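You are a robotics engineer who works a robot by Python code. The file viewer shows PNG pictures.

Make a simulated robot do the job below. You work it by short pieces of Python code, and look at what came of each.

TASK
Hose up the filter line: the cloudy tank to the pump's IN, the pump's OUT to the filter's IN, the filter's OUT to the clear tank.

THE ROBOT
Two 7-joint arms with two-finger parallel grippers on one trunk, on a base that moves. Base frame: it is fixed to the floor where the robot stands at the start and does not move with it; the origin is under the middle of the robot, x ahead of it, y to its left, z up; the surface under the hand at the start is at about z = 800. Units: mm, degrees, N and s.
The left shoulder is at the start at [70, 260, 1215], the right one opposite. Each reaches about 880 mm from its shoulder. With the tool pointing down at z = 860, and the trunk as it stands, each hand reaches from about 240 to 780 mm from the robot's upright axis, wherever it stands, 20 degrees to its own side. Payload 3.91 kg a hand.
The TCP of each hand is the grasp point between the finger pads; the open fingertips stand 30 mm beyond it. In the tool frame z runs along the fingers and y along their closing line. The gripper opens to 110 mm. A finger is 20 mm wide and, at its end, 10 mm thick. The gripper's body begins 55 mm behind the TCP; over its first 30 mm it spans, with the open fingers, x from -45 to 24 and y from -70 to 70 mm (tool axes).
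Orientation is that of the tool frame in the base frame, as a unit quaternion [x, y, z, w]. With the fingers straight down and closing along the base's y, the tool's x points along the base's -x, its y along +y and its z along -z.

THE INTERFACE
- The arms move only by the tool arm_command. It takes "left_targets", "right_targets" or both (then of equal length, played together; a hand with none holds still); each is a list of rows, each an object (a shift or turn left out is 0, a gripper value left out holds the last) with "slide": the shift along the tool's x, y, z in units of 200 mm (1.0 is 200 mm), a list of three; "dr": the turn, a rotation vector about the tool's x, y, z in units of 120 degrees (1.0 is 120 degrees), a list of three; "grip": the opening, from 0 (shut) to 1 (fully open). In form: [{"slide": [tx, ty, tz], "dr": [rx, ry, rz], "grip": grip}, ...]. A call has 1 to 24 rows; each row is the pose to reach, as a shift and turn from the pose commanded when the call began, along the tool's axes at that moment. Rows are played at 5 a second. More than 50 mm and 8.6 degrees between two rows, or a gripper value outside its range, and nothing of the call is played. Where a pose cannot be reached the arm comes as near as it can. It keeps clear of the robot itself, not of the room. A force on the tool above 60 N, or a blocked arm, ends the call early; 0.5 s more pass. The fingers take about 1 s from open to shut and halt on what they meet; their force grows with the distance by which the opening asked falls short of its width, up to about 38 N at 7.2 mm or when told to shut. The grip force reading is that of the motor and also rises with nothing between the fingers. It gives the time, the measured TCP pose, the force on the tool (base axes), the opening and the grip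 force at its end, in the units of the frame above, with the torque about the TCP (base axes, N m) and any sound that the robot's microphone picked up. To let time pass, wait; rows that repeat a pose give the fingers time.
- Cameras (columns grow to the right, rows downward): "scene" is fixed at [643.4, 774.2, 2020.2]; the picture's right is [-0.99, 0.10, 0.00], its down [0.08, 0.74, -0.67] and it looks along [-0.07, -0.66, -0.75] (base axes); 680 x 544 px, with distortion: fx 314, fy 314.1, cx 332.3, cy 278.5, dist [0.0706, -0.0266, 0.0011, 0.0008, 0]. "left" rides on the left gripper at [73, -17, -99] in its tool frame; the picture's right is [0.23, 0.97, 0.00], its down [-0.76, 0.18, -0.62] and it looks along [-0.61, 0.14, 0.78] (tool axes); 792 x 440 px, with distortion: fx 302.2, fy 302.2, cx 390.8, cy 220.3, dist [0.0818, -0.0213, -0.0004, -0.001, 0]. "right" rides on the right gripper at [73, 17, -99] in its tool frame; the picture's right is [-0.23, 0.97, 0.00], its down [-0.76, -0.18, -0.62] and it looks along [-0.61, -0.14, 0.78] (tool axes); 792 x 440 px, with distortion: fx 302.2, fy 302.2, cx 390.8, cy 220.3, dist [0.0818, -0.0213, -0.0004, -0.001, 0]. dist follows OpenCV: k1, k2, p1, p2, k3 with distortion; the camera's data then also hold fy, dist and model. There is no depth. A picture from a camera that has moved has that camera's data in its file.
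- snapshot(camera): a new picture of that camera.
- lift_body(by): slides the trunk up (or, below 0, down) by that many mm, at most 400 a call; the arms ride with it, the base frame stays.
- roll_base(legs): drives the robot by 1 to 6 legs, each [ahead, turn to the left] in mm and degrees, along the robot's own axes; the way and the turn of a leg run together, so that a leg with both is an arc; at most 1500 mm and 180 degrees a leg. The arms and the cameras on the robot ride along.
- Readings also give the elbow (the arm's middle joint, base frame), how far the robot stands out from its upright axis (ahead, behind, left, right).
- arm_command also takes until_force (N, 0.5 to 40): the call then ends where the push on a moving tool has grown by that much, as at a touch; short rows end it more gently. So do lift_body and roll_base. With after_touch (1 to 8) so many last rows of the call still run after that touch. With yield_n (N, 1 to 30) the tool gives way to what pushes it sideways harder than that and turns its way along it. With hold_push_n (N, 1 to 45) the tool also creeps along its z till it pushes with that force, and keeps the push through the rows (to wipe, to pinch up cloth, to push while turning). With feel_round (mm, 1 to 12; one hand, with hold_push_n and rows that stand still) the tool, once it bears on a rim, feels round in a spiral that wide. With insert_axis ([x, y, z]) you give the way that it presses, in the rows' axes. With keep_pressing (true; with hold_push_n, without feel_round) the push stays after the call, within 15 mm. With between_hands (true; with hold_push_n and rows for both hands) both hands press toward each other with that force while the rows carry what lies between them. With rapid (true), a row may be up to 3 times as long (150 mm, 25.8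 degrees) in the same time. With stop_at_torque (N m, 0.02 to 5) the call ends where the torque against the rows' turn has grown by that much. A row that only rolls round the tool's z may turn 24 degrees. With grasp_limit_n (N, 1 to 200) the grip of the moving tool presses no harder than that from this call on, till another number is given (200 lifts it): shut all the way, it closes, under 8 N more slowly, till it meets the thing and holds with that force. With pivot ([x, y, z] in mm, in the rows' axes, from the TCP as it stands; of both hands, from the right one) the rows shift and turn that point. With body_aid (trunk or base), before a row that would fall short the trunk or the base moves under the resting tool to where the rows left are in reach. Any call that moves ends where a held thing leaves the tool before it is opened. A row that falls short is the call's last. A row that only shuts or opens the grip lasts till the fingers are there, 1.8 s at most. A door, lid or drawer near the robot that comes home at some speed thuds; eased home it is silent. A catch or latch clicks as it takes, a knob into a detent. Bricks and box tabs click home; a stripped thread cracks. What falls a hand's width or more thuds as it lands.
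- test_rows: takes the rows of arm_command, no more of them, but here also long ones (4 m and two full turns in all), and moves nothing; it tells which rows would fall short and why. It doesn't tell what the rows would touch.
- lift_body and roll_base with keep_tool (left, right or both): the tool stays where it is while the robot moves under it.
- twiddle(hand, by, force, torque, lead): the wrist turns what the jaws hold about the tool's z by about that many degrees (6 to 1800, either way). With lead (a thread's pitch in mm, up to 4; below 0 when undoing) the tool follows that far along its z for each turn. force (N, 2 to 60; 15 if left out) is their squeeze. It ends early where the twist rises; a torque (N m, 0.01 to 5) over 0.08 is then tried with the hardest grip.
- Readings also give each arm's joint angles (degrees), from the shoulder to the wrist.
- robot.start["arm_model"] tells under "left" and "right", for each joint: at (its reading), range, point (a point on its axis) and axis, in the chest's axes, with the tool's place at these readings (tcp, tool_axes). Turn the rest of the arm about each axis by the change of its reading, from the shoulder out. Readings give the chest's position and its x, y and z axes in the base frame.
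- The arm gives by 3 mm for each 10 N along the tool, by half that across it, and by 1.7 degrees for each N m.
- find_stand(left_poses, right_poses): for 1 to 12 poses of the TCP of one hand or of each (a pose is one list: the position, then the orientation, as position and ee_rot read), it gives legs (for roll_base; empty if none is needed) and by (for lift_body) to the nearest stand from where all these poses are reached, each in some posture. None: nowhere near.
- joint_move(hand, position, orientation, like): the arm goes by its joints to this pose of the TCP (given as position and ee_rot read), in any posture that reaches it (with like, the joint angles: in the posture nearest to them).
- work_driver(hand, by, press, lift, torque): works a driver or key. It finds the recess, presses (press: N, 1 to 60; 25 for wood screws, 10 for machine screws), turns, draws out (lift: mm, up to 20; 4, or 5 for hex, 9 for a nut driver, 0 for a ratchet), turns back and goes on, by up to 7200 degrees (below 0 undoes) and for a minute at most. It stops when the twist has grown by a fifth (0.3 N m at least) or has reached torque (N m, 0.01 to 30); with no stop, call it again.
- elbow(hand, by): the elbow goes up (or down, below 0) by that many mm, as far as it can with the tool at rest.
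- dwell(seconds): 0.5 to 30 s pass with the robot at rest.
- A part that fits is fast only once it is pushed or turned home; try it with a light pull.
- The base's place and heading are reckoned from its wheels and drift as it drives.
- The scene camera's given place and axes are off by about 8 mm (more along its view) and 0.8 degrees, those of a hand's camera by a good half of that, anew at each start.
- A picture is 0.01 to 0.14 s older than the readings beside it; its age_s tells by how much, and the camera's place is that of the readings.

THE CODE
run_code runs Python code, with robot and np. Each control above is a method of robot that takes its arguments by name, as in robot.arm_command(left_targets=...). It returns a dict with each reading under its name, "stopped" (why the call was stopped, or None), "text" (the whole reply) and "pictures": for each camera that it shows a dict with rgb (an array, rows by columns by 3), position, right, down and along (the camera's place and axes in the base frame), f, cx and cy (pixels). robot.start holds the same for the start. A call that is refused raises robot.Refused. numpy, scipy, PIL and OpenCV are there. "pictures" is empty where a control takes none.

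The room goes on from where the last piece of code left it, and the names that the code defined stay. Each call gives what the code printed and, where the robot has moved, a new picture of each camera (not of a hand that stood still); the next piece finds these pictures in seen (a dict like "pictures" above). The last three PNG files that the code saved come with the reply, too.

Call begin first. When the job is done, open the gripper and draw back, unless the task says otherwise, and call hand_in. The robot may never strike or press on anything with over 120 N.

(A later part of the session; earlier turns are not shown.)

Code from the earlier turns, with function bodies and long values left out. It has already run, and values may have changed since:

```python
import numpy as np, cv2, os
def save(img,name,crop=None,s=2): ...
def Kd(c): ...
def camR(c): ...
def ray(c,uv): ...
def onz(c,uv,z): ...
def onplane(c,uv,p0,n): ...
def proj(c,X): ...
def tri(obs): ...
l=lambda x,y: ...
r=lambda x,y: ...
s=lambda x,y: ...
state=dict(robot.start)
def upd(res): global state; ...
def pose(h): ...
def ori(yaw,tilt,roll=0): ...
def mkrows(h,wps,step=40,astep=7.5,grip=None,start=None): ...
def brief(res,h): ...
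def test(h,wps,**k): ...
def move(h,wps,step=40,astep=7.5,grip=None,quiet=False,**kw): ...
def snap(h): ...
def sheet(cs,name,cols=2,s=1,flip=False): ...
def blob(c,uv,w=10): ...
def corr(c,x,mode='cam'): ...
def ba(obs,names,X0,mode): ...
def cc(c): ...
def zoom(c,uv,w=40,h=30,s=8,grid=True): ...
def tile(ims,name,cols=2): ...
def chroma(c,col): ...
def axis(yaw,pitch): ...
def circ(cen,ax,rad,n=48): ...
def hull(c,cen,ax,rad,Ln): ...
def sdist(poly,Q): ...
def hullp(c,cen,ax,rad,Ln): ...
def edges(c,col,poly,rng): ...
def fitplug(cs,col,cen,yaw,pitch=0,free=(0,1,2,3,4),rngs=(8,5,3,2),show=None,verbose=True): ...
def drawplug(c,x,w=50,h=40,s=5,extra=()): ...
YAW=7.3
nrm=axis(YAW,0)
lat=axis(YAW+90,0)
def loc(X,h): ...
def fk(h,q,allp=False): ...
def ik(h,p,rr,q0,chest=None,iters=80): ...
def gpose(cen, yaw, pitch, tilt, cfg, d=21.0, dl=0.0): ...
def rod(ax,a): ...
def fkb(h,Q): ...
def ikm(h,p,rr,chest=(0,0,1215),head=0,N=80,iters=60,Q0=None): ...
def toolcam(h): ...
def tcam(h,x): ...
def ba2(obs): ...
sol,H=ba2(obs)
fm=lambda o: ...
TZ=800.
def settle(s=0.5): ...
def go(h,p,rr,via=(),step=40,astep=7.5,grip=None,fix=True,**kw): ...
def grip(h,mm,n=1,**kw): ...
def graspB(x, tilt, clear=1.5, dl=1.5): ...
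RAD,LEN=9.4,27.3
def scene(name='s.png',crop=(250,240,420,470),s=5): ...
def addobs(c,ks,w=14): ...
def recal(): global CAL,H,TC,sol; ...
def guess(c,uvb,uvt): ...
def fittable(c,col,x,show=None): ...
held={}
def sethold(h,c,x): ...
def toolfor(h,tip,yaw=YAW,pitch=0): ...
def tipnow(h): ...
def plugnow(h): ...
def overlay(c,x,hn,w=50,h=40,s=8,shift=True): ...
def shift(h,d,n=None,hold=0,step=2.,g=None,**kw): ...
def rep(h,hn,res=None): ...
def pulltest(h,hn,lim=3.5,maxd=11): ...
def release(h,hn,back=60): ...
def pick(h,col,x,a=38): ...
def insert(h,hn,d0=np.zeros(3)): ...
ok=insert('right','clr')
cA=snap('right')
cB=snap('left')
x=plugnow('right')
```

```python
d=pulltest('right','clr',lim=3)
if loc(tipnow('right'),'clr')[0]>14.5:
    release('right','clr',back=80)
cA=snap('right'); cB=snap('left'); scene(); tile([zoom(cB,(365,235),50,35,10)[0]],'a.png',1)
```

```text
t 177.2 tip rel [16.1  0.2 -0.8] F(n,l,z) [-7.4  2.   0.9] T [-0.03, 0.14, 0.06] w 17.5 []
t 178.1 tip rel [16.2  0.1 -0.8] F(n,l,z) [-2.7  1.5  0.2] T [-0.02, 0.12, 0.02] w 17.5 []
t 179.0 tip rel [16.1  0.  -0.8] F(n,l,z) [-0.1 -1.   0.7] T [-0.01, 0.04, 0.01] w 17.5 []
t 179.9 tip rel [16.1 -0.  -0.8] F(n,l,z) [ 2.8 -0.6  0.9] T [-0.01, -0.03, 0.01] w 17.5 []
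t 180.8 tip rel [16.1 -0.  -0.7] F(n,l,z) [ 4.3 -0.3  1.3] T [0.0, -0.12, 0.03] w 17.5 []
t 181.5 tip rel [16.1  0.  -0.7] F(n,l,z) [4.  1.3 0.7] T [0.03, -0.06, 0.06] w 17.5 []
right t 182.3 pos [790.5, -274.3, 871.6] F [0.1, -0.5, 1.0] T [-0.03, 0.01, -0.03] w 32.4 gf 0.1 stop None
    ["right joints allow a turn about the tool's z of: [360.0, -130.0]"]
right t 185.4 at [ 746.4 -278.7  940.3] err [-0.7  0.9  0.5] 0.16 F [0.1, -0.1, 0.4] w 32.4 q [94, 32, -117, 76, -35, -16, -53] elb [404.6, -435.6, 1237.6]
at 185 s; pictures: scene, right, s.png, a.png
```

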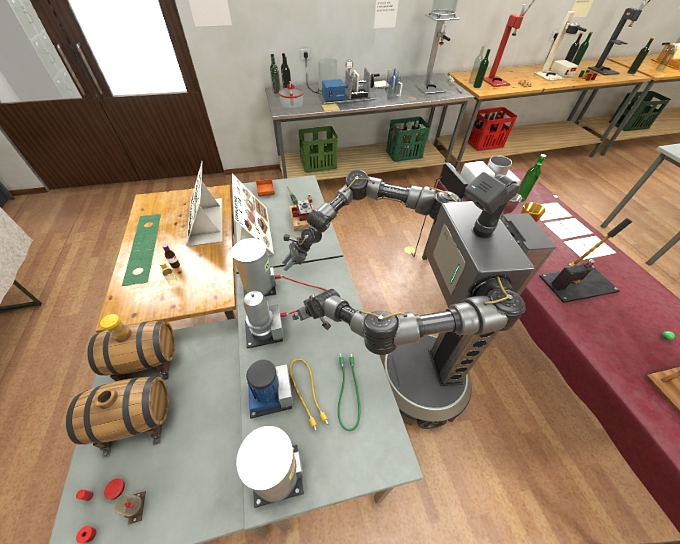

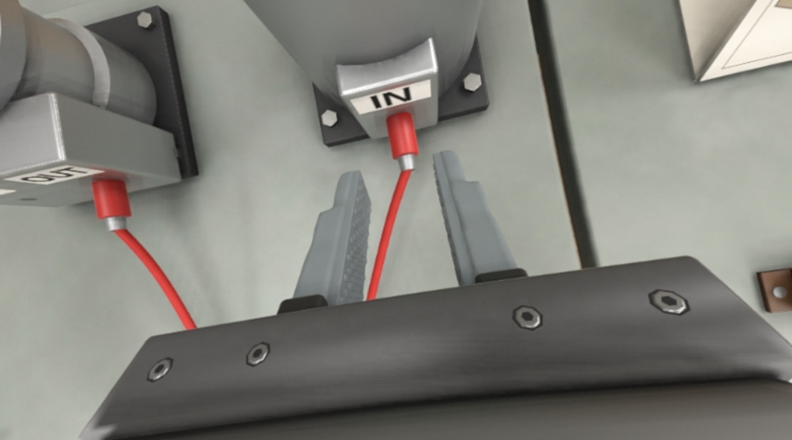

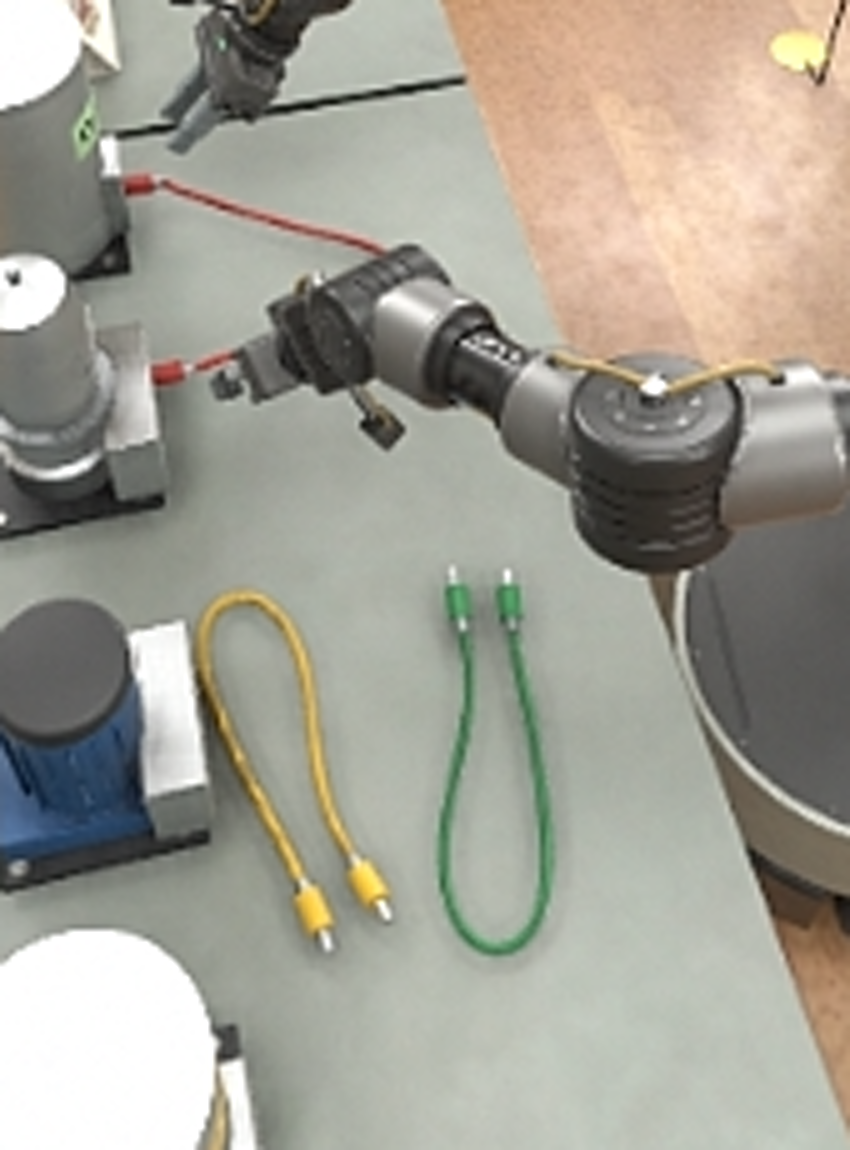

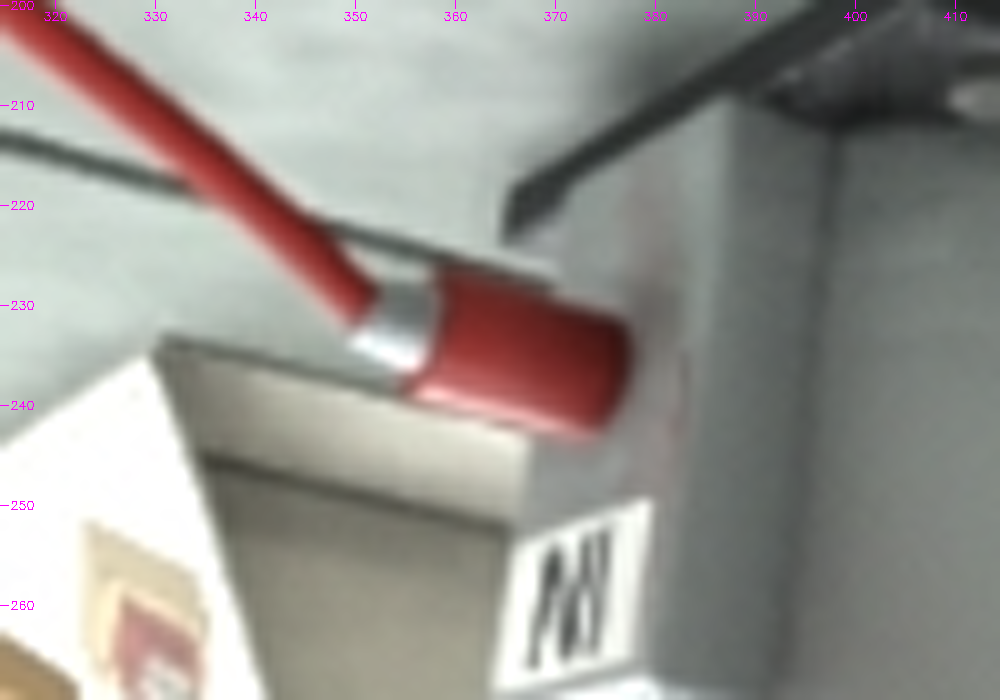

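```python
p0,r0=pose('right')
pg=np.array([790.0,-274.0,872.3])
go('right',pg-nrm*10+[0,0,16],r0,step=12)
go('right',pg,r0,step=3,until_force=5,fix=False)
c=snap('right'); xs=np.r_[H['clr']-nrm*LEN/2,YAW,0,RAD,LEN]
x=fitplug([cc(c)],'r',xs[:3],YAW,0,free=(0,1),rngs=(5,3,2),show='a.png'); print(xs, c['tr'].inv().apply(x[:3]-c['tp']))
```

```text
right t 187.7 at [ 780.8 -275.8  887.7] err [ 0.7 -0.5 -0.6] 0.25 F [-0.2, 0.4, -0.4] w 32.4 q [87, 25, -118, 60, -29, -10, -58] elb [426.8, -391.4, 1192.3]
right t 189.9 at [ 789.2 -273.4  872.4] err [-0.8  0.6  0.1] 0.25 F [-1.4, 0.1, 0.2] w 32.4 q [85, 23, -118, 54, -28, -8, -60] elb [427.8, -377.9, 1179.9]
plug [805.1, -272.3, 851.2, 7.3, 0.0, 9.4, 27.3] med 0.52 n [133]
[ 804.8 -271.9  851.2    7.3    0.     9.4   27.3] [-1.3  0.8 26.5]
at 190 s; pictures: scene, right, a.png
```

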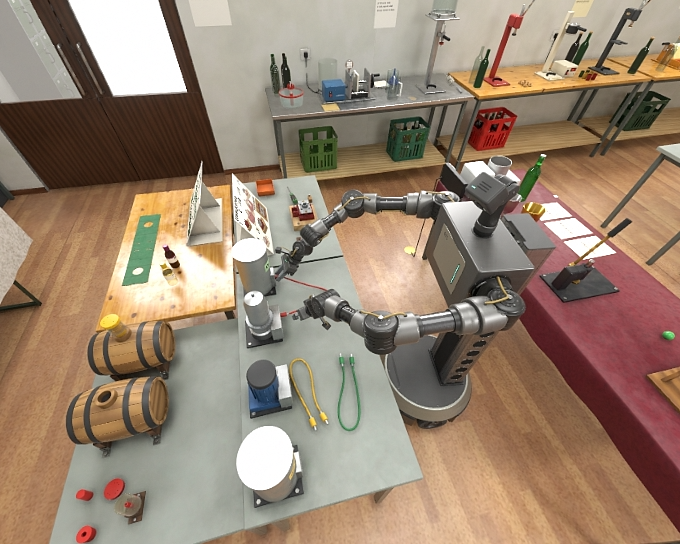

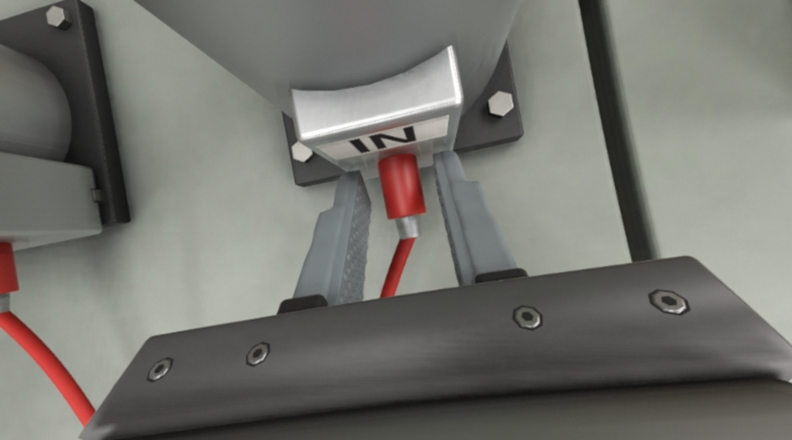

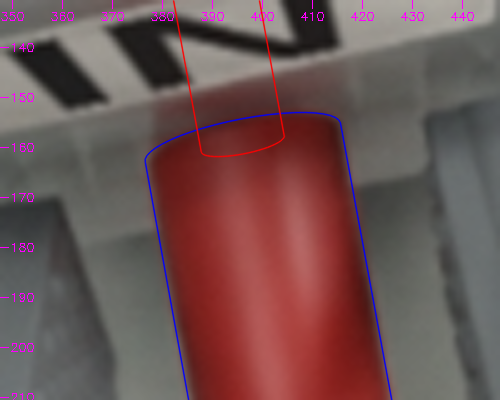

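```python
grip('right',0); settle(); sethold('right',c,x); rep('right','clr')
def unplug(h,hn,lim=16):
    for i in range(14):
        res=shift(h,-nrm*1.2,n=1,hold=3); rep(h,hn,res)
        if loc(tipnow(h),hn)[0]<9: return True
        if np.array(res[h+'_ft_force'])@nrm>lim: return False
    return False
out=unplug('right','clr'); print(out)
```

```text
right t 190.7 pos [789.5, -273.6, 872.2] F [0.1, 0.2, -0.3] T [-0.02, 0.02, -0.02] w 17.4 gf 37.6 stop None
    ["right joints allow a turn about the tool's z of: [360.0, -130.0]"]
held [-1.3  0.  26.5] tilt 39.82938181787541
t 191.2 tip rel [16.6  0.  -0.2] F(n,l,z) [ 0.6 -0.3  0.5] T [0.02, -0.02, -0.01] w 17.4 []
t 192.1 tip rel [16.5  0.1 -0.2] F(n,l,z) [ 4.5 -1.3  0.5] T [-0.04, -0.06, -0.05] w 17.4 []
t 193.0 tip rel [16.6  0.1 -0.1] F(n,l,z) [ 6.2 -1.6 -0.8] T [-0.02, -0.08, -0.06] w 17.4 []
t 193.9 tip rel [16.5  0.1 -0.1] F(n,l,z) [ 9.7 -0.1 -0.4] T [0.02, -0.13, -0.02] w 17.4 []
t 194.8 tip rel [16.5 -1.5 -0.5] F(n,l,z) [11.5  1.6 -0.3] T [0.09, -0.18, 0.04] w 17.4 []
t 195.7 tip rel [14.  -0.4 -0.8] F(n,l,z) [ 9.9 -0.9 -0.1] T [0.01, -0.12, 0.01] w 17.4 []
t 196.6 tip rel [12.8 -0.4 -0.4] F(n,l,z) [ 9.8 -0.6  0.2] T [-0.01, -0.15, -0.02] w 17.4 []
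t 197.5 tip rel [ 8.8  0.4 -0.7] F(n,l,z) [2.5 0.6 0.6] T [0.0, 0.01, 0.0] w 17.4 []
True
at 198 s; pictures: scene, right
```

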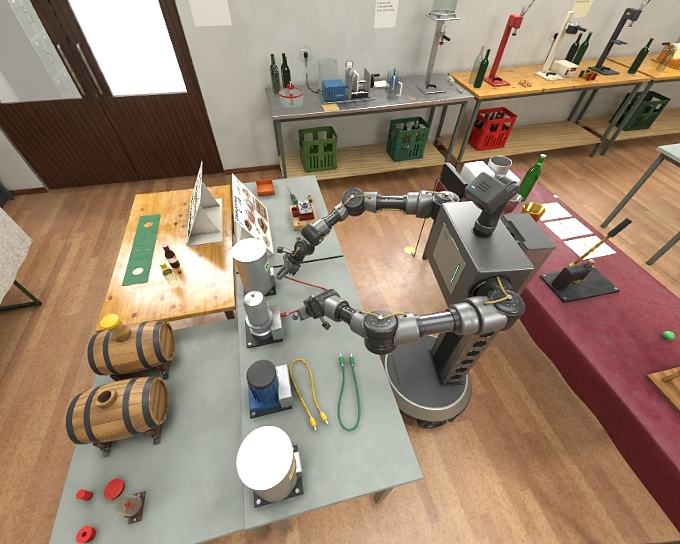

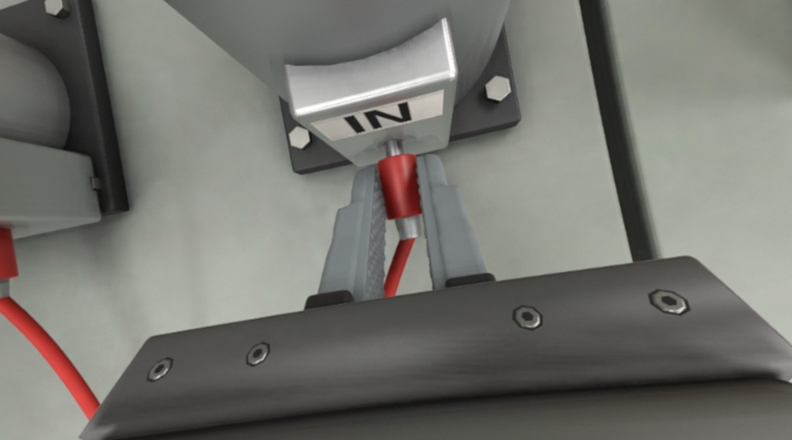

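```python
res=shift('right',-nrm*22,step=2,until_force=10); rep('right','clr',res); settle()
def putdown(h,cen,yaw,via=()):
    c_,ax=held[h]; tl=np.degrees(np.arctan2(ax[2],ax[0])); rr=ori(yaw,tl,180)
    p=np.array([cen[0],cen[1],0.])-rr.apply(c_); a=np.radians(tl)
    p[2]=max(TZ+RAD+0.8-rr.apply(c_)[2],TZ+1.5+30*np.cos(a)+10*np.sin(a))
    go(h,p+[0,0,14],rr,via=via,step=12,astep=4,fix=False)
    go(h,p,rr,step=3,until_force=4,fix=False)
    grip(h,32); settle()
    go(h,p+[0,0,55],rr,step=12,fix=False)
p0,r0=pose('right')
go('left',np.array([560,250,980.]),ori(-66,25),fix=False)
putdown('right',(695,-190),-10,via=[(p0-nrm*40,r0)])
rr=ori(YAW,36,180); xs=np.r_[H['fout']-nrm*LEN/2,YAW,0,RAD,LEN]
pg=xs[:3]-rr.apply([-1,0,25.])
go('right',pg-nrm*12+[0,0,35],rr,via=[(np.array([690,-150,915.]),None)],step=20)
scene()
```

```text
t 200.0 tip rel [-14.6   0.2   0.8] F(n,l,z) [-0.3 -1.   0.7] T [0.01, -0.02, 0.0] w 17.4 ['heard: pop']
left t 203.4 at [558.  251.3 980.3] err [-2.   1.3  0.3] 0.21 F [0.2, 0.3, -1.3] w 109.9 q [101, 47, -110, 104, -52, 8, 83] elb [346.2, 518.8, 1272.3]
right t 207.0 at [ 680.8 -186.4  843.4] err [ 1.5  0.8 -2. ] 0.18 F [0.2, -0.1, 0.6] w 17.4 q [82, 19, -112, 80, -49, -40, -24] elb [431.3, -357.0, 1167.8]
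right t 208.8 at [ 679.8 -187.5  833.1] err [ 0.5 -0.3  1.7] 0.22 F [-0.4, 1.4, 0.0] w 17.4 q [81, 19, -113, 79, -48, -41, -25] elb [431.6, -357.0, 1155.6]
right t 209.4 pos [679.4, -189.0, 830.8] F [-0.6, 0.9, -0.2] T [0.01, 0.0, -0.01] w 32.1 gf 0.0 stop None
    ["right joints allow a turn about the tool's z of: [360.0, -170.0]"]
right t 211.8 at [ 679.4 -185.4  887.4] err [0.1 1.8 1. ] 0.36 F [0.3, 0.2, 0.3] w 32.1 q [86, 20, -109, 84, -56, -40, -21] elb [432.9, -364.2, 1191.3]
right t 214.6 at [748.9 -47.9 905.7] err [-0.4 -0.3 -1.2] 0.41 F [0.1, 0.4, 0.2] w 32.1 q [87, 1, -109, 53, -48, -17, -45] elb [449.3, -237.3, 1195.6]
at 215 s; pictures: scene, right, left, s.png
```

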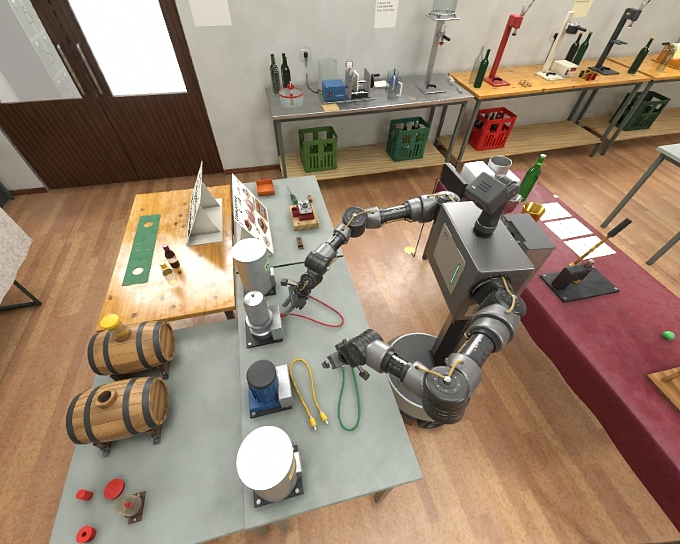

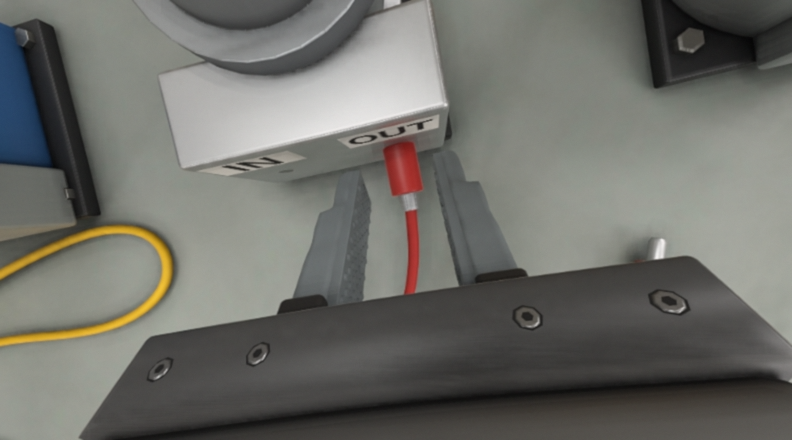

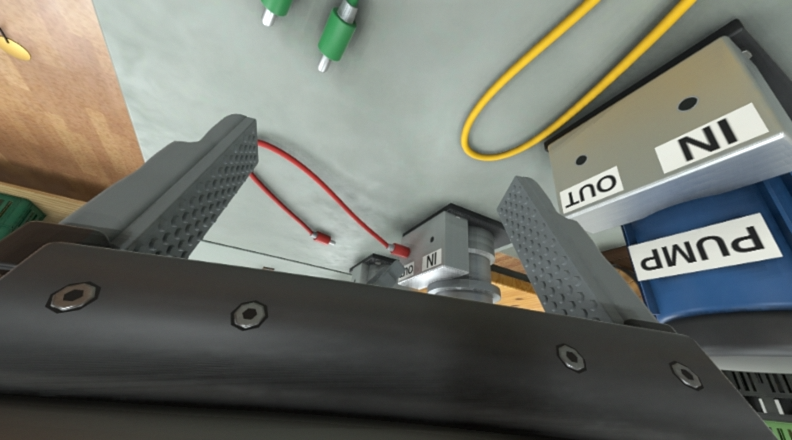

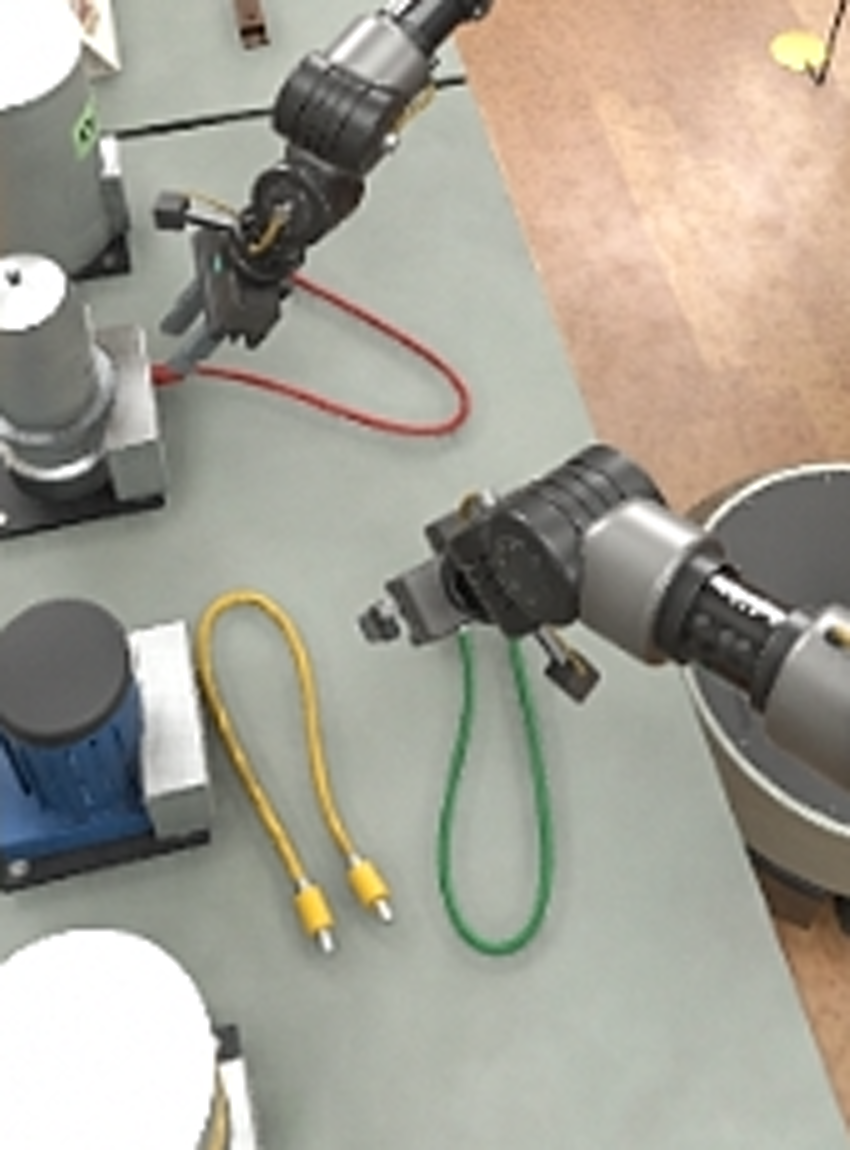

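```python
go('right',pg-nrm*4+[0,0,12],rr,step=12)
go('right',pg,rr,step=3,until_force=5,fix=False)
c=snap('right'); x=fitplug([cc(c)],'r',xs[:3],YAW,0,free=(0,1),rngs=(5,3,2)); q=c['tr'].inv().apply(x[:3]-c['tp']); print(q)
assert abs(q[1])<2.5 and q[2]<28
grip('right',0); settle(); sethold('right',c,x); rep('right','fout')
out=unplug('right','fout'); print(out)
if out:
    res=shift('right',-nrm*22,step=2,until_force=10); rep('right','fout',res); settle()
    p0,r0=pose('right')
    putdown('right',(728,-115),-8,via=[(p0-nrm*15,r0)])
scene()
```

```text
right t 215.9 at [758.2 -46.9 885. ] err [ 0.9 -0.3  1.1] 0.22 F [0.0, 0.4, -0.4] w 32.1 q [84, -1, -111, 47, -44, -15, -48] elb [445.8, -226.0, 1175.8]
right t 218.0 at [761.4 -47.1 870.5] err [ 0.1 -1.  -1.4] 0.54 F [0.2, 0.1, -1.0] w 32.1 q [83, -3, -112, 43, -43, -14, -49] elb [440.5, -215.4, 1173.1]
plug [775.9, -45.7, 851.1, 7.3, 0.0, 9.4, 27.3] med 0.5 n [135]
[ 0.5  0.3 24.2]
right t 218.5 pos [761.5, -46.8, 870.3] F [0.0, -0.3, -0.2] T [-0.05, 0.05, 0.02] w 17.2 gf 38.5 stop None
    ["right joints allow a turn about the tool's z of: [330.0, -150.0]"]
held [ 0.5  0.  24.2] tilt 35.68058773818498
t 219.0 tip rel [16.8 -0.8 -0.2] F(n,l,z) [0.2 0.5 0.4] T [-0.03, 0.02, -0.01] w 17.2 []
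t 219.9 tip rel [16.9 -0.7 -0. ] F(n,l,z) [3.8 1.5 0.2] T [0.05, -0.07, 0.05] w 17.2 []
t 220.8 tip rel [16.5  0.7  2.4] F(n,l,z) [6.7 2.2 0.5] T [0.08, -0.14, 0.04] w 17.2 []
t 221.7 tip rel [16.5  0.6  2.4] F(n,l,z) [7.9 1.8 0. ] T [0.07, -0.16, 0.08] w 17.2 []
t 222.6 tip rel [16.2  0.5  2.5] F(n,l,z) [9.6 1.1 0.9] T [0.07, -0.18, 0.03] w 17.2 []
t 223.5 tip rel [15.  -0.2  1. ] F(n,l,z) [10.1  1.9 -0.1] T [0.06, -0.15, 0.07] w 17.2 []
t 224.4 tip rel [14.3 -1.1  2.5] F(n,l,z) [11.   2.4 -0.7] T [0.07, -0.21, 0.01] w 17.2 []
t 225.3 tip rel [9.  0.9 3.1] F(n,l,z) [ 3.4  2.1 -0.2] T [0.02, -0.13, 0.06] w 17.2 []
True
t 227.9 tip rel [-14.3   0.1   1.2] F(n,l,z) [-0.1  0.3  0.9] T [0.03, 0.0, 0.01] w 17.2 ['heard: pop']
right t 231.0 at [ 712.4 -114.3  846.5] err [-1.2 -1.3  0.8] 0.48 F [-0.2, -0.5, -0.9] w 17.2 q [81, 7, -110, 62, -51, -30, -30] elb [443.0, -279.0, 1158.8]
right t 232.8 at [ 714.1 -111.9  832.2] err [0.5 1.1 0.5] 0.49 F [0.8, -0.3, 2.2] w 17.2 q [80, 6, -110, 59, -50, -30, -31] elb [439.9, -266.7, 1150.6]
right t 233.6 pos [713.2, -111.7, 830.8] F [-0.2, 0.6, -0.2] T [0.02, 0.02, 0.0] w 32.6 gf 0.0 stop None
    ["right joints allow a turn about the tool's z of: [360.0, -170.0]"]
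right t 236.0 at [ 715.3 -113.6  887.6] err [ 1.7 -0.6  0.9] 0.43 F [-0.5, 1.0, -0.4] w 32.6 q [85, 8, -106, 65, -56, -30, -28] elb [443.7, -285.0, 1187.8]
at 236 s; pictures: scene, right, s.png
```

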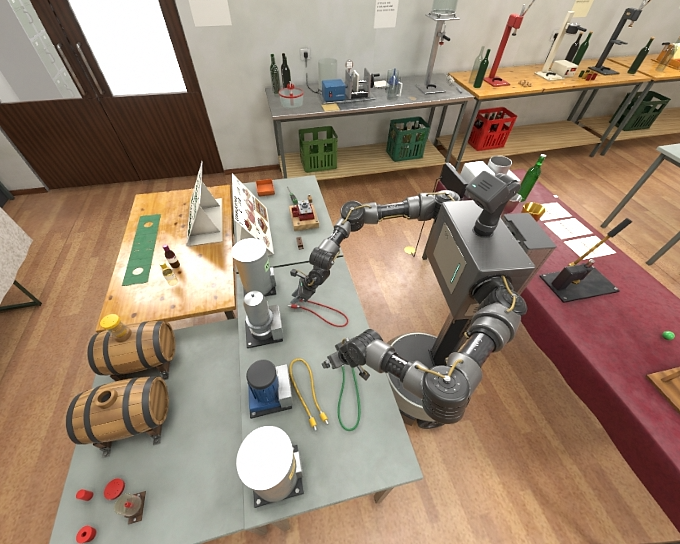

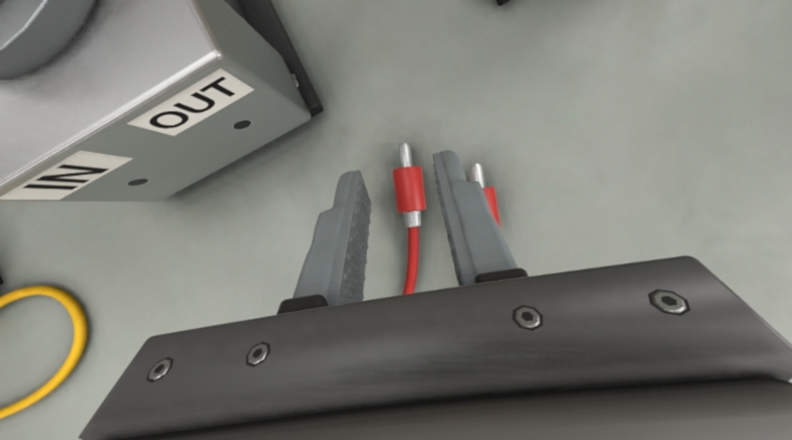

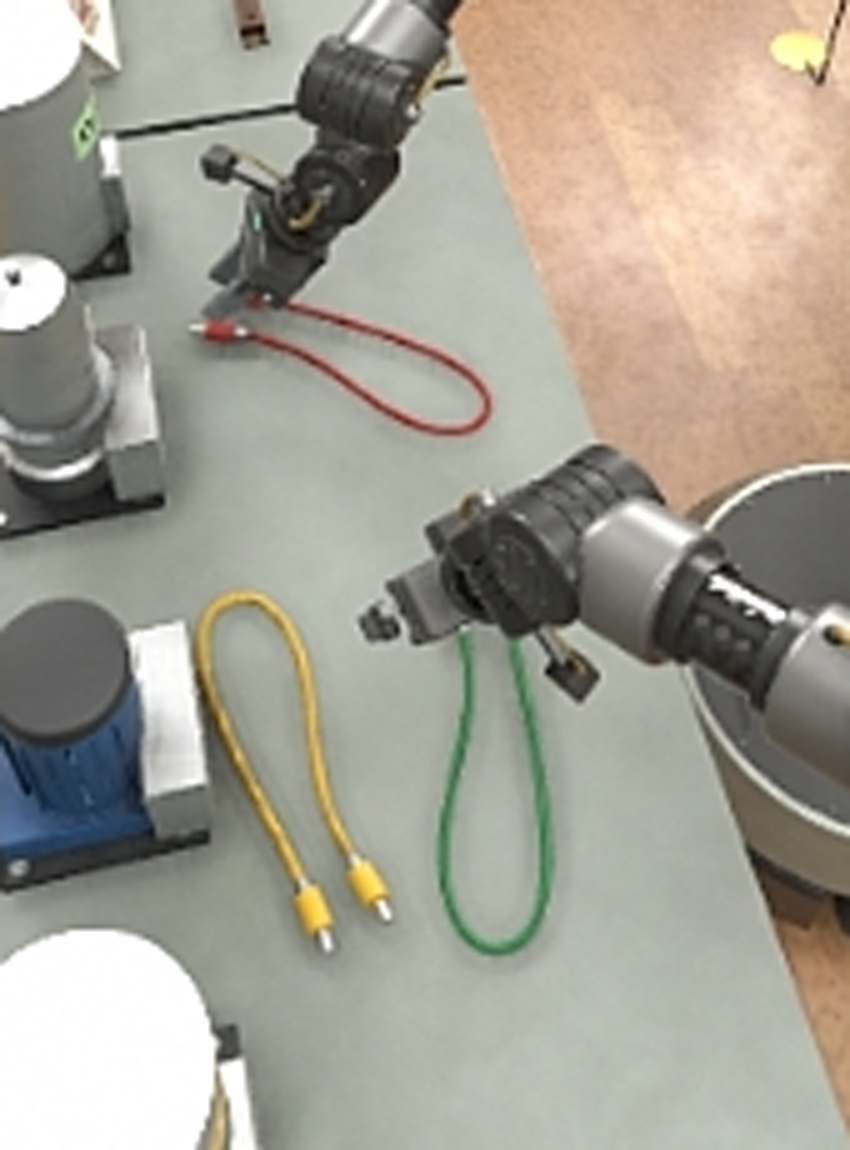

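```python
go('right',np.array([620,-230,980.]),ori(0,25,180),fix=False)
go('left',np.array([640,290,900.]),ori(97,0,180),grip=34/110,step=25)
c=snap('left'); k=cc(c)
def trace(c,col,z=803.5,thr=45):
    m=chroma(c,col)>thr; ys,xs_=np.nonzero(m); K,d=Kd(c)
    p=cv2.undistortPoints(np.c_[xs_,ys].astype(float).reshape(-1,1,2),K,d).reshape(-1,2)
    v=np.c_[p,np.ones(len(p))]@camR(c).T; t=(z-c['position'][2])/v[:,2]
    X=c['position']+v*t[:,None]; return X[(t>0)&(X[:,0]>380)&(X[:,0]<800)&(np.abs(X[:,1])<640)]
def ortho(c,z=803.5,box=(380,860,-330,660),s=1.5):
    xs_=np.arange(box[1],box[0],-1/s); ys=np.arange(box[3],box[2],-1/s); X,Y=np.meshgrid(xs_,ys,indexing='ij')
    Pn=(np.stack([X,Y,np.full_like(X,z)],-1).reshape(-1,3)-c['position'])@camR(c); K,d=Kd(c)
    u=Pn[:,:2]/np.maximum(Pn[:,2:],1e-6); r2=(u**2).sum(1); f=1+d[0]*r2+d[1]*r2**2
    U=np.c_[u[:,0]*f+2*d[2]*u[:,0]*u[:,1]+d[3]*(r2+2*u[:,0]**2),u[:,1]*f+d[2]*(r2+2*u[:,1]**2)+2*d[3]*u[:,0]*u[:,1]]*[K[0,0],K[1,1]]+K[:2,2]
    U[(Pn[:,2]<1)|(r2>2.6)]=-100
    a=cv2.remap(np.ascontiguousarray(c['rgb']),U[:,0].reshape(X.shape).astype(np.float32),U[:,1].reshape(X.shape).astype(np.float32),cv2.INTER_CUBIC)
    for x in range(int(np.ceil(box[0]/50))*50,box[1],50):
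        r_=int((box[1]-x)*s); cv2.line(a,(0,r_),(a.shape[1],r_),(255,255,255) if x%100==0 else (190,190,190),1) if x%100==0 else None; cv2.putText(a,str(x),(2,r_-2),0,0.45,(255,0,255),1)
    for y in range(int(np.ceil(box[2]/100))*100,box[3],100):
        c_=int((box[3]-y)*s); cv2.line(a,(c_,0),(c_,a.shape[0]),(255,255,255),1); cv2.putText(a,str(y),(c_+2,12),0,0.45,(255,0,255),1)
    return a
tile([ortho(k),ortho(snap('scene'))],'a.png',1)
```

```text
right t 238.1 at [ 617.8 -229.3  978.7] err [-2.2  0.7 -1.3] 0.24 F [0.9, -0.7, 0.4] w 32.6 q [97, 32, -102, 99, -71, -19, -24] elb [402.7, -435.2, 1260.7]
left t 240.0 at [640.3 289.2 899.6] err [ 0.3 -0.8 -0.4] 0.41 F [0.4, 0.8, 0.9] w 34.1 q [97, 21, -126, 65, -61, 20, 54] elb [431.9, 370.3, 1256.4]
at 240 s; pictures: scene, right, left, a.png
```

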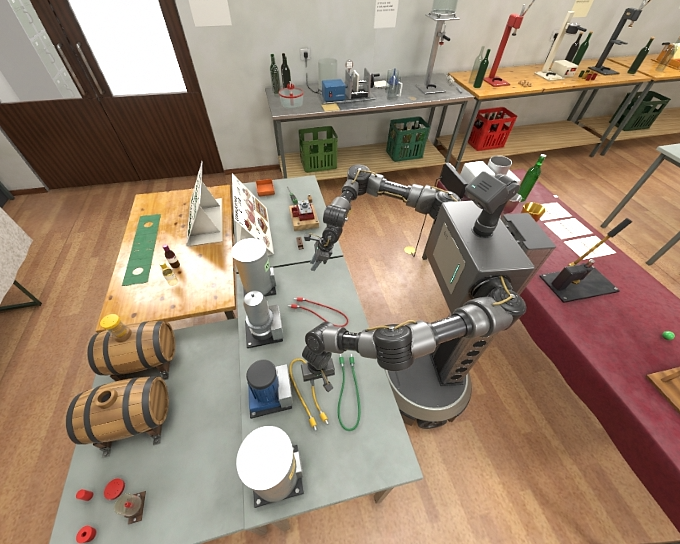

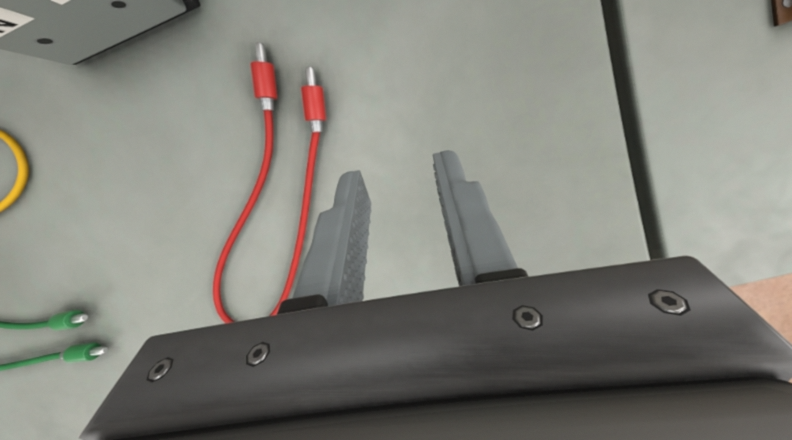

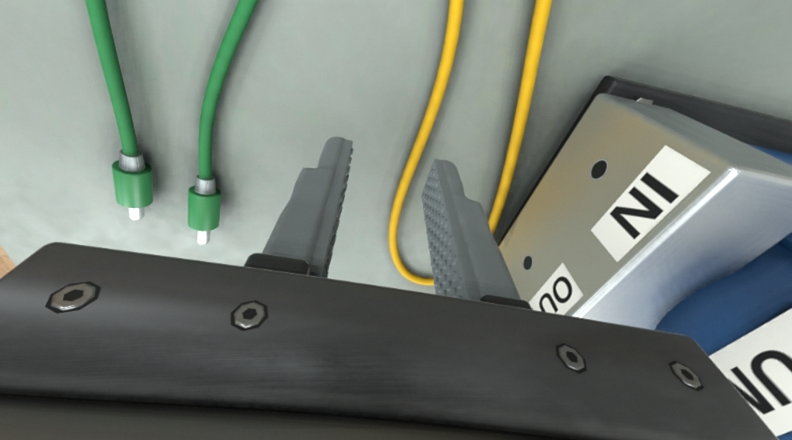

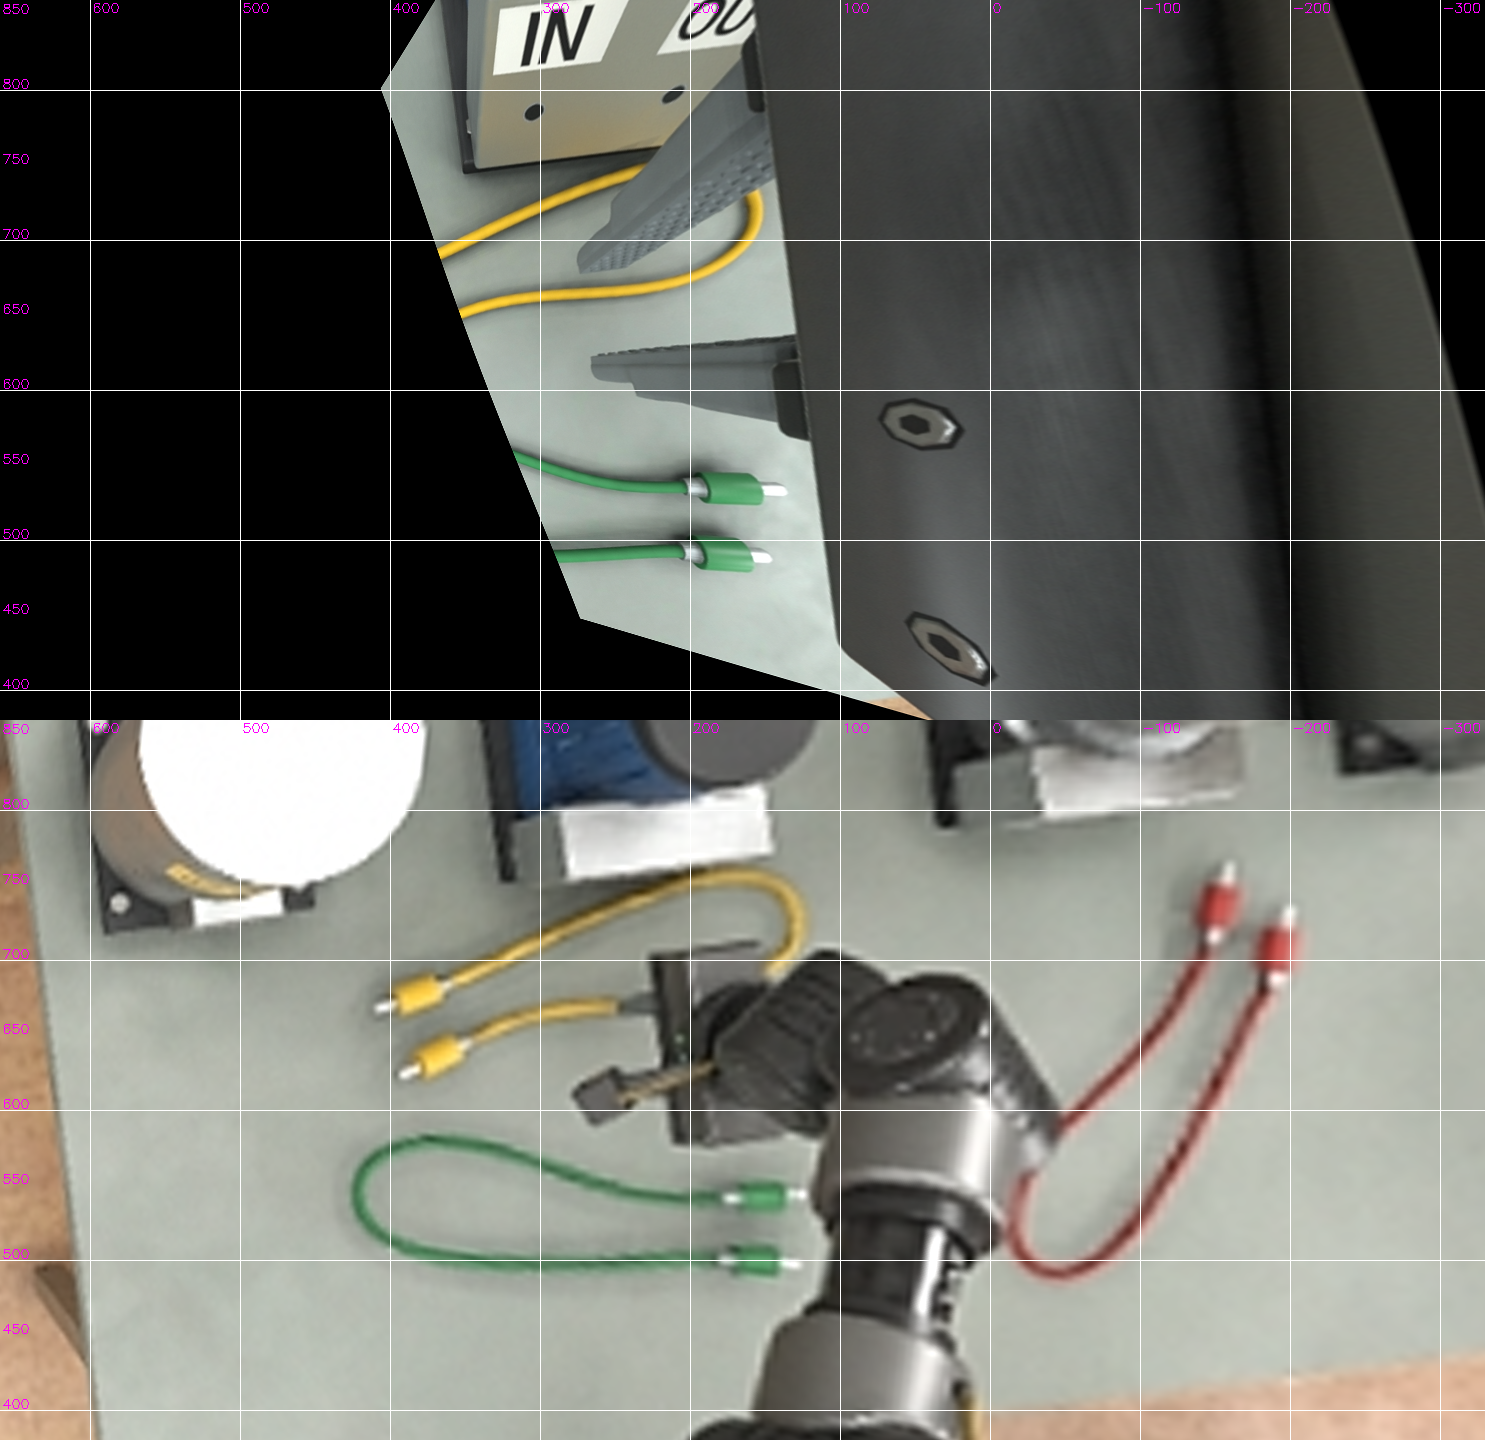

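```python
X=trace(k,'y'); m=(np.abs(X[:,1]-275)<20)&(np.abs(X[:,0]-664)<15); cf=np.polyfit(X[m,1]-275,X[m,0],1); print(cf)
gp=np.array([cf[1],275.]); hy=90-np.degrees(np.arctan(cf[0])); print(gp,hy)
rr=ori(hy,0,180)
WP=[(np.array([640,180,837.]),-8),(np.array([610,150,837.]),-45),(np.array([585,135,837.]),-75),(np.array([575,120,837.]),-103)]
test('left',[(np.r_[gp,832],rr)]+[(p,ori(hy+d,0,180)) for p,d in WP])
go('left',np.r_[gp,900],rr,grip=22/110)
go('left',np.r_[gp,840],rr,step=5,until_force=5)
res=move('left',[(np.r_[gp,827],rr)],step=1,until_force=3); settle()
p0,r0=pose('left'); print(p0)
shift('left',[0,0,1.5],n=1,hold=1)
grip('left',0,grasp_limit_n=20); settle(); brief(state,'left')
```

```text
[ -0.1 664.5]
[664.5 275. ] 93.47670585455809
every row is in reach
left t 242.7 at [666.3 274.9 900.6] err [ 1.8 -0.1  0.6] 0.54 F [0.4, 0.9, -0.6] w 22.2 q [94, 15, -126, 52, -64, 23, 44] elb [443.1, 331.6, 1243.1]
left t 246.2 at [664.3 275.  839.6] err [-0.2  0.  -0.4] 0.34 F [0.4, -0.2, 0.4] w 22.2 q [87, 13, -127, 45, -60, 23, 43] elb [445.8, 320.6, 1196.8]
left t 249.3 pos [665.5, 275.6, 831.3] F [0.1, -0.2, 0.5] T [-0.01, -0.02, 0.01] w 22.2 gf 0.0 stop stopped in row 13 (left hand): the force on the tool changed by as much as was asked; the commanded pose now lies on the row's line, as far along as the tool got
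    ["left joints allow a turn about the tool's z of: [230.0, -170.0]", "stopped in row 13 (left hand): the force on the tool changed by as much as was asked; the commanded pose now lies on the row's line, as far along as the tool got"]
   err [1.  0.6 4.3] 0.26 q [85.3, 12.0, -127.1, 42.1, -58.9, 24.0, 41.8] elb [441.1, 314.6, 1190.6]
[665.5 275.6 831.3]
left t 251.6 pos [665.1, 275.3, 831.0] F [0.0, -0.7, 0.0] T [-0.01, 0.03, 0.02] w 6.2 gf 24.9 stop None
    ["left joints allow a turn about the tool's z of: [230.0, -170.0]"]
left t 252.1 pos [665.2, 275.4, 831.0] F [0.2, 0.0, 0.3] T [-0.03, 0.01, 0.0] w 6.2 gf 24.9 stop None
at 252 s; pictures: scene, left
```

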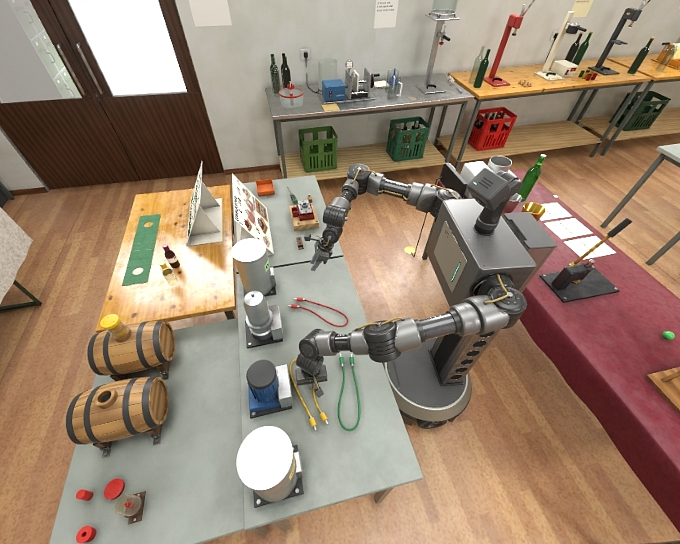

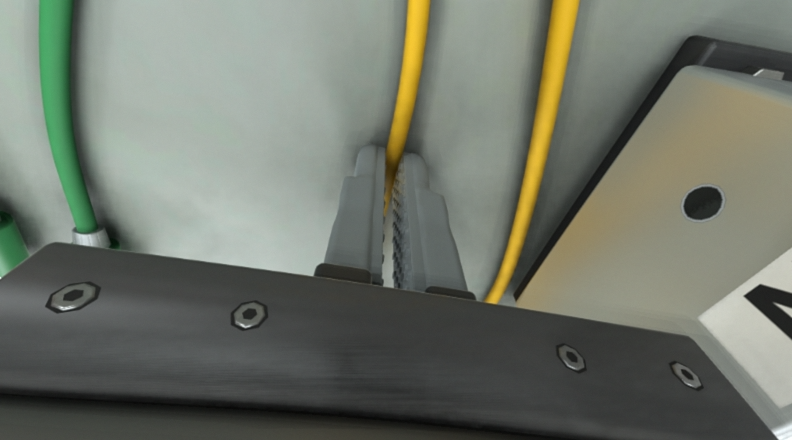

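```python
p0,r0=pose('left')
go('left',WP[0][0],ori(hy+WP[0][1],0,180),via=[(np.r_[p0[:2]-[3,0],838],r0)],step=10,astep=3,fix=False)
go('left',WP[1][0],ori(hy+WP[1][1],0,180),step=10,astep=3,fix=False)
scene()
```

```text
left t 255.3 at [638.9 177.7 837.3] err [-1.1 -2.3  0.3] 0.47 F [0.5, 0.3, 0.3] w 6.2 q [87, 8, -121, 54, -62, 15, 46] elb [448.2, 286.5, 1199.6]
left t 258.8 at [610.9 152.3 837. ] err [0.9 2.3 0. ] 0.36 F [-0.2, 0.4, 0.1] w 6.2 q [90, 7, -127, 66, -56, 15, 21] elb [449.5, 284.6, 1221.7]
at 259 s; pictures: scene, left, s.png
```

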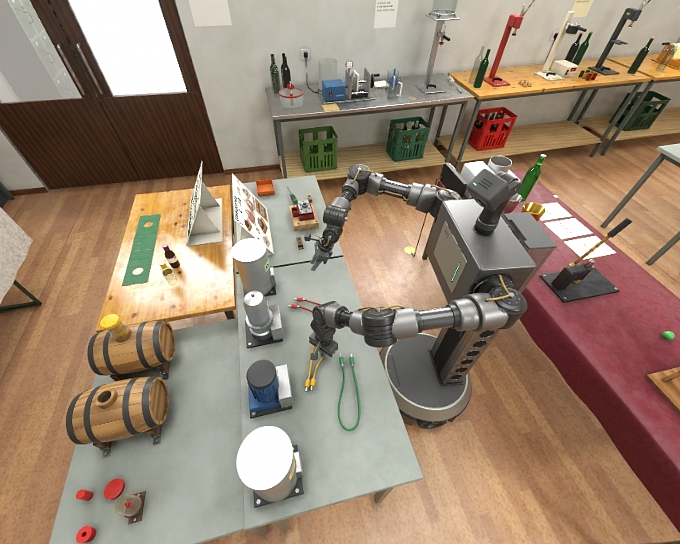

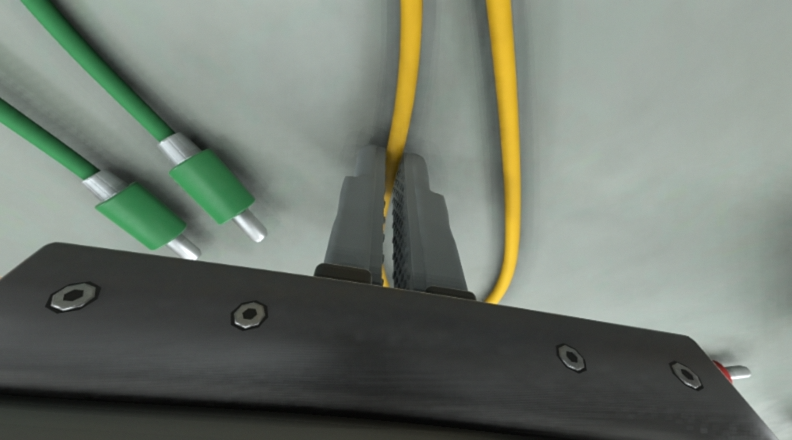

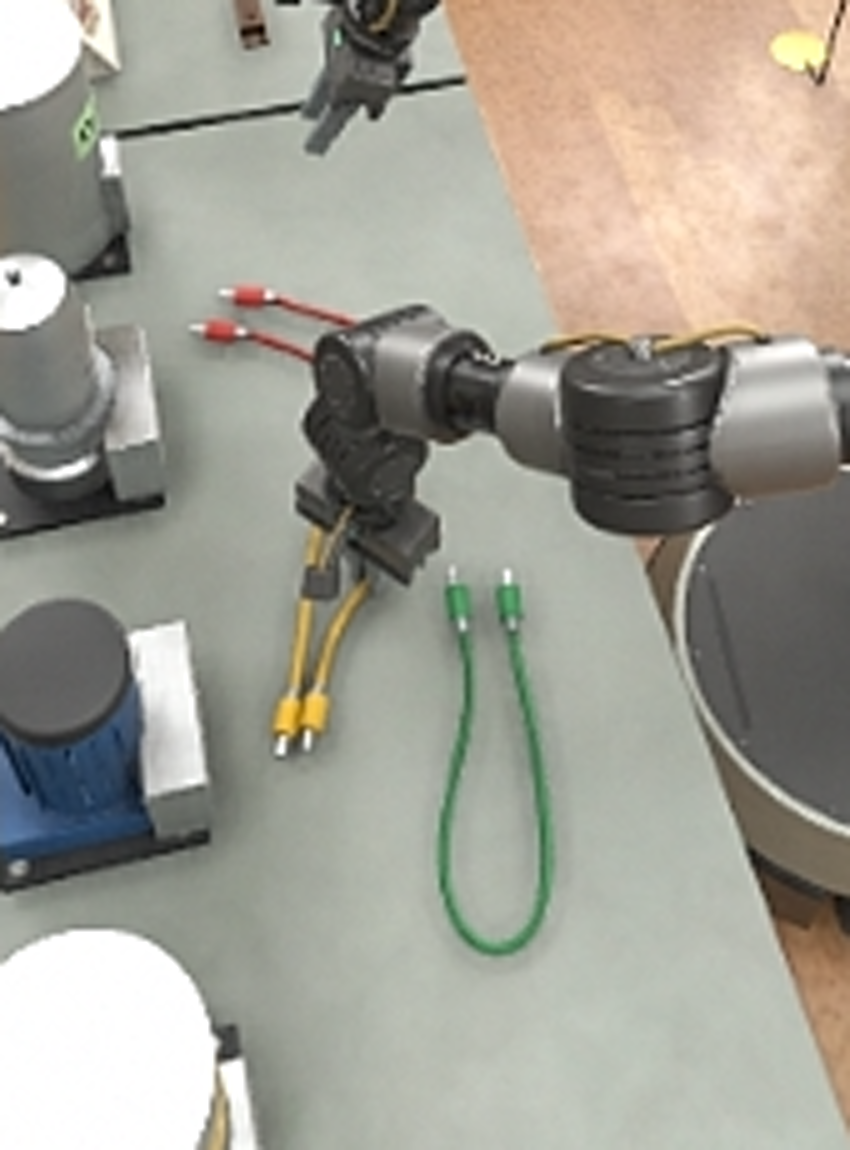

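```python
go('left',WP[2][0],ori(hy+WP[2][1],0,180),step=10,astep=3,fix=False)
go('left',np.array([580,112,837.]),ori(hy-116,0,180),step=10,astep=3,fix=False)
go('left',np.array([578,122,834.]),ori(hy-100,0,180),step=5,astep=2,fix=False)
scene()
```

```text
left t 261.7 at [583.7 135.1 836.5] err [-1.3  0.1 -0.5] 0.26 F [-0.2, 0.5, -0.4] w 6.2 q [91, 8, -126, 74, -55, 11, -3] elb [447.0, 285.0, 1225.7]
left t 265.4 at [581.7 111.3 836.5] err [ 1.7 -0.7 -0.5] 0.37 F [-0.8, 0.6, -0.2] w 6.2 q [91, 4, -128, 72, -54, 12, -42] elb [448.3, 265.8, 1229.5]
left t 267.9 at [576.7 123.2 835.1] err [-1.3  1.2  1.1] 0.13 F [-0.5, -0.5, 0.7] w 6.2 q [90, 7, -124, 73, -57, 9, -28] elb [445.5, 283.6, 1224.2]
at 268 s; pictures: scene, left, s.png
```

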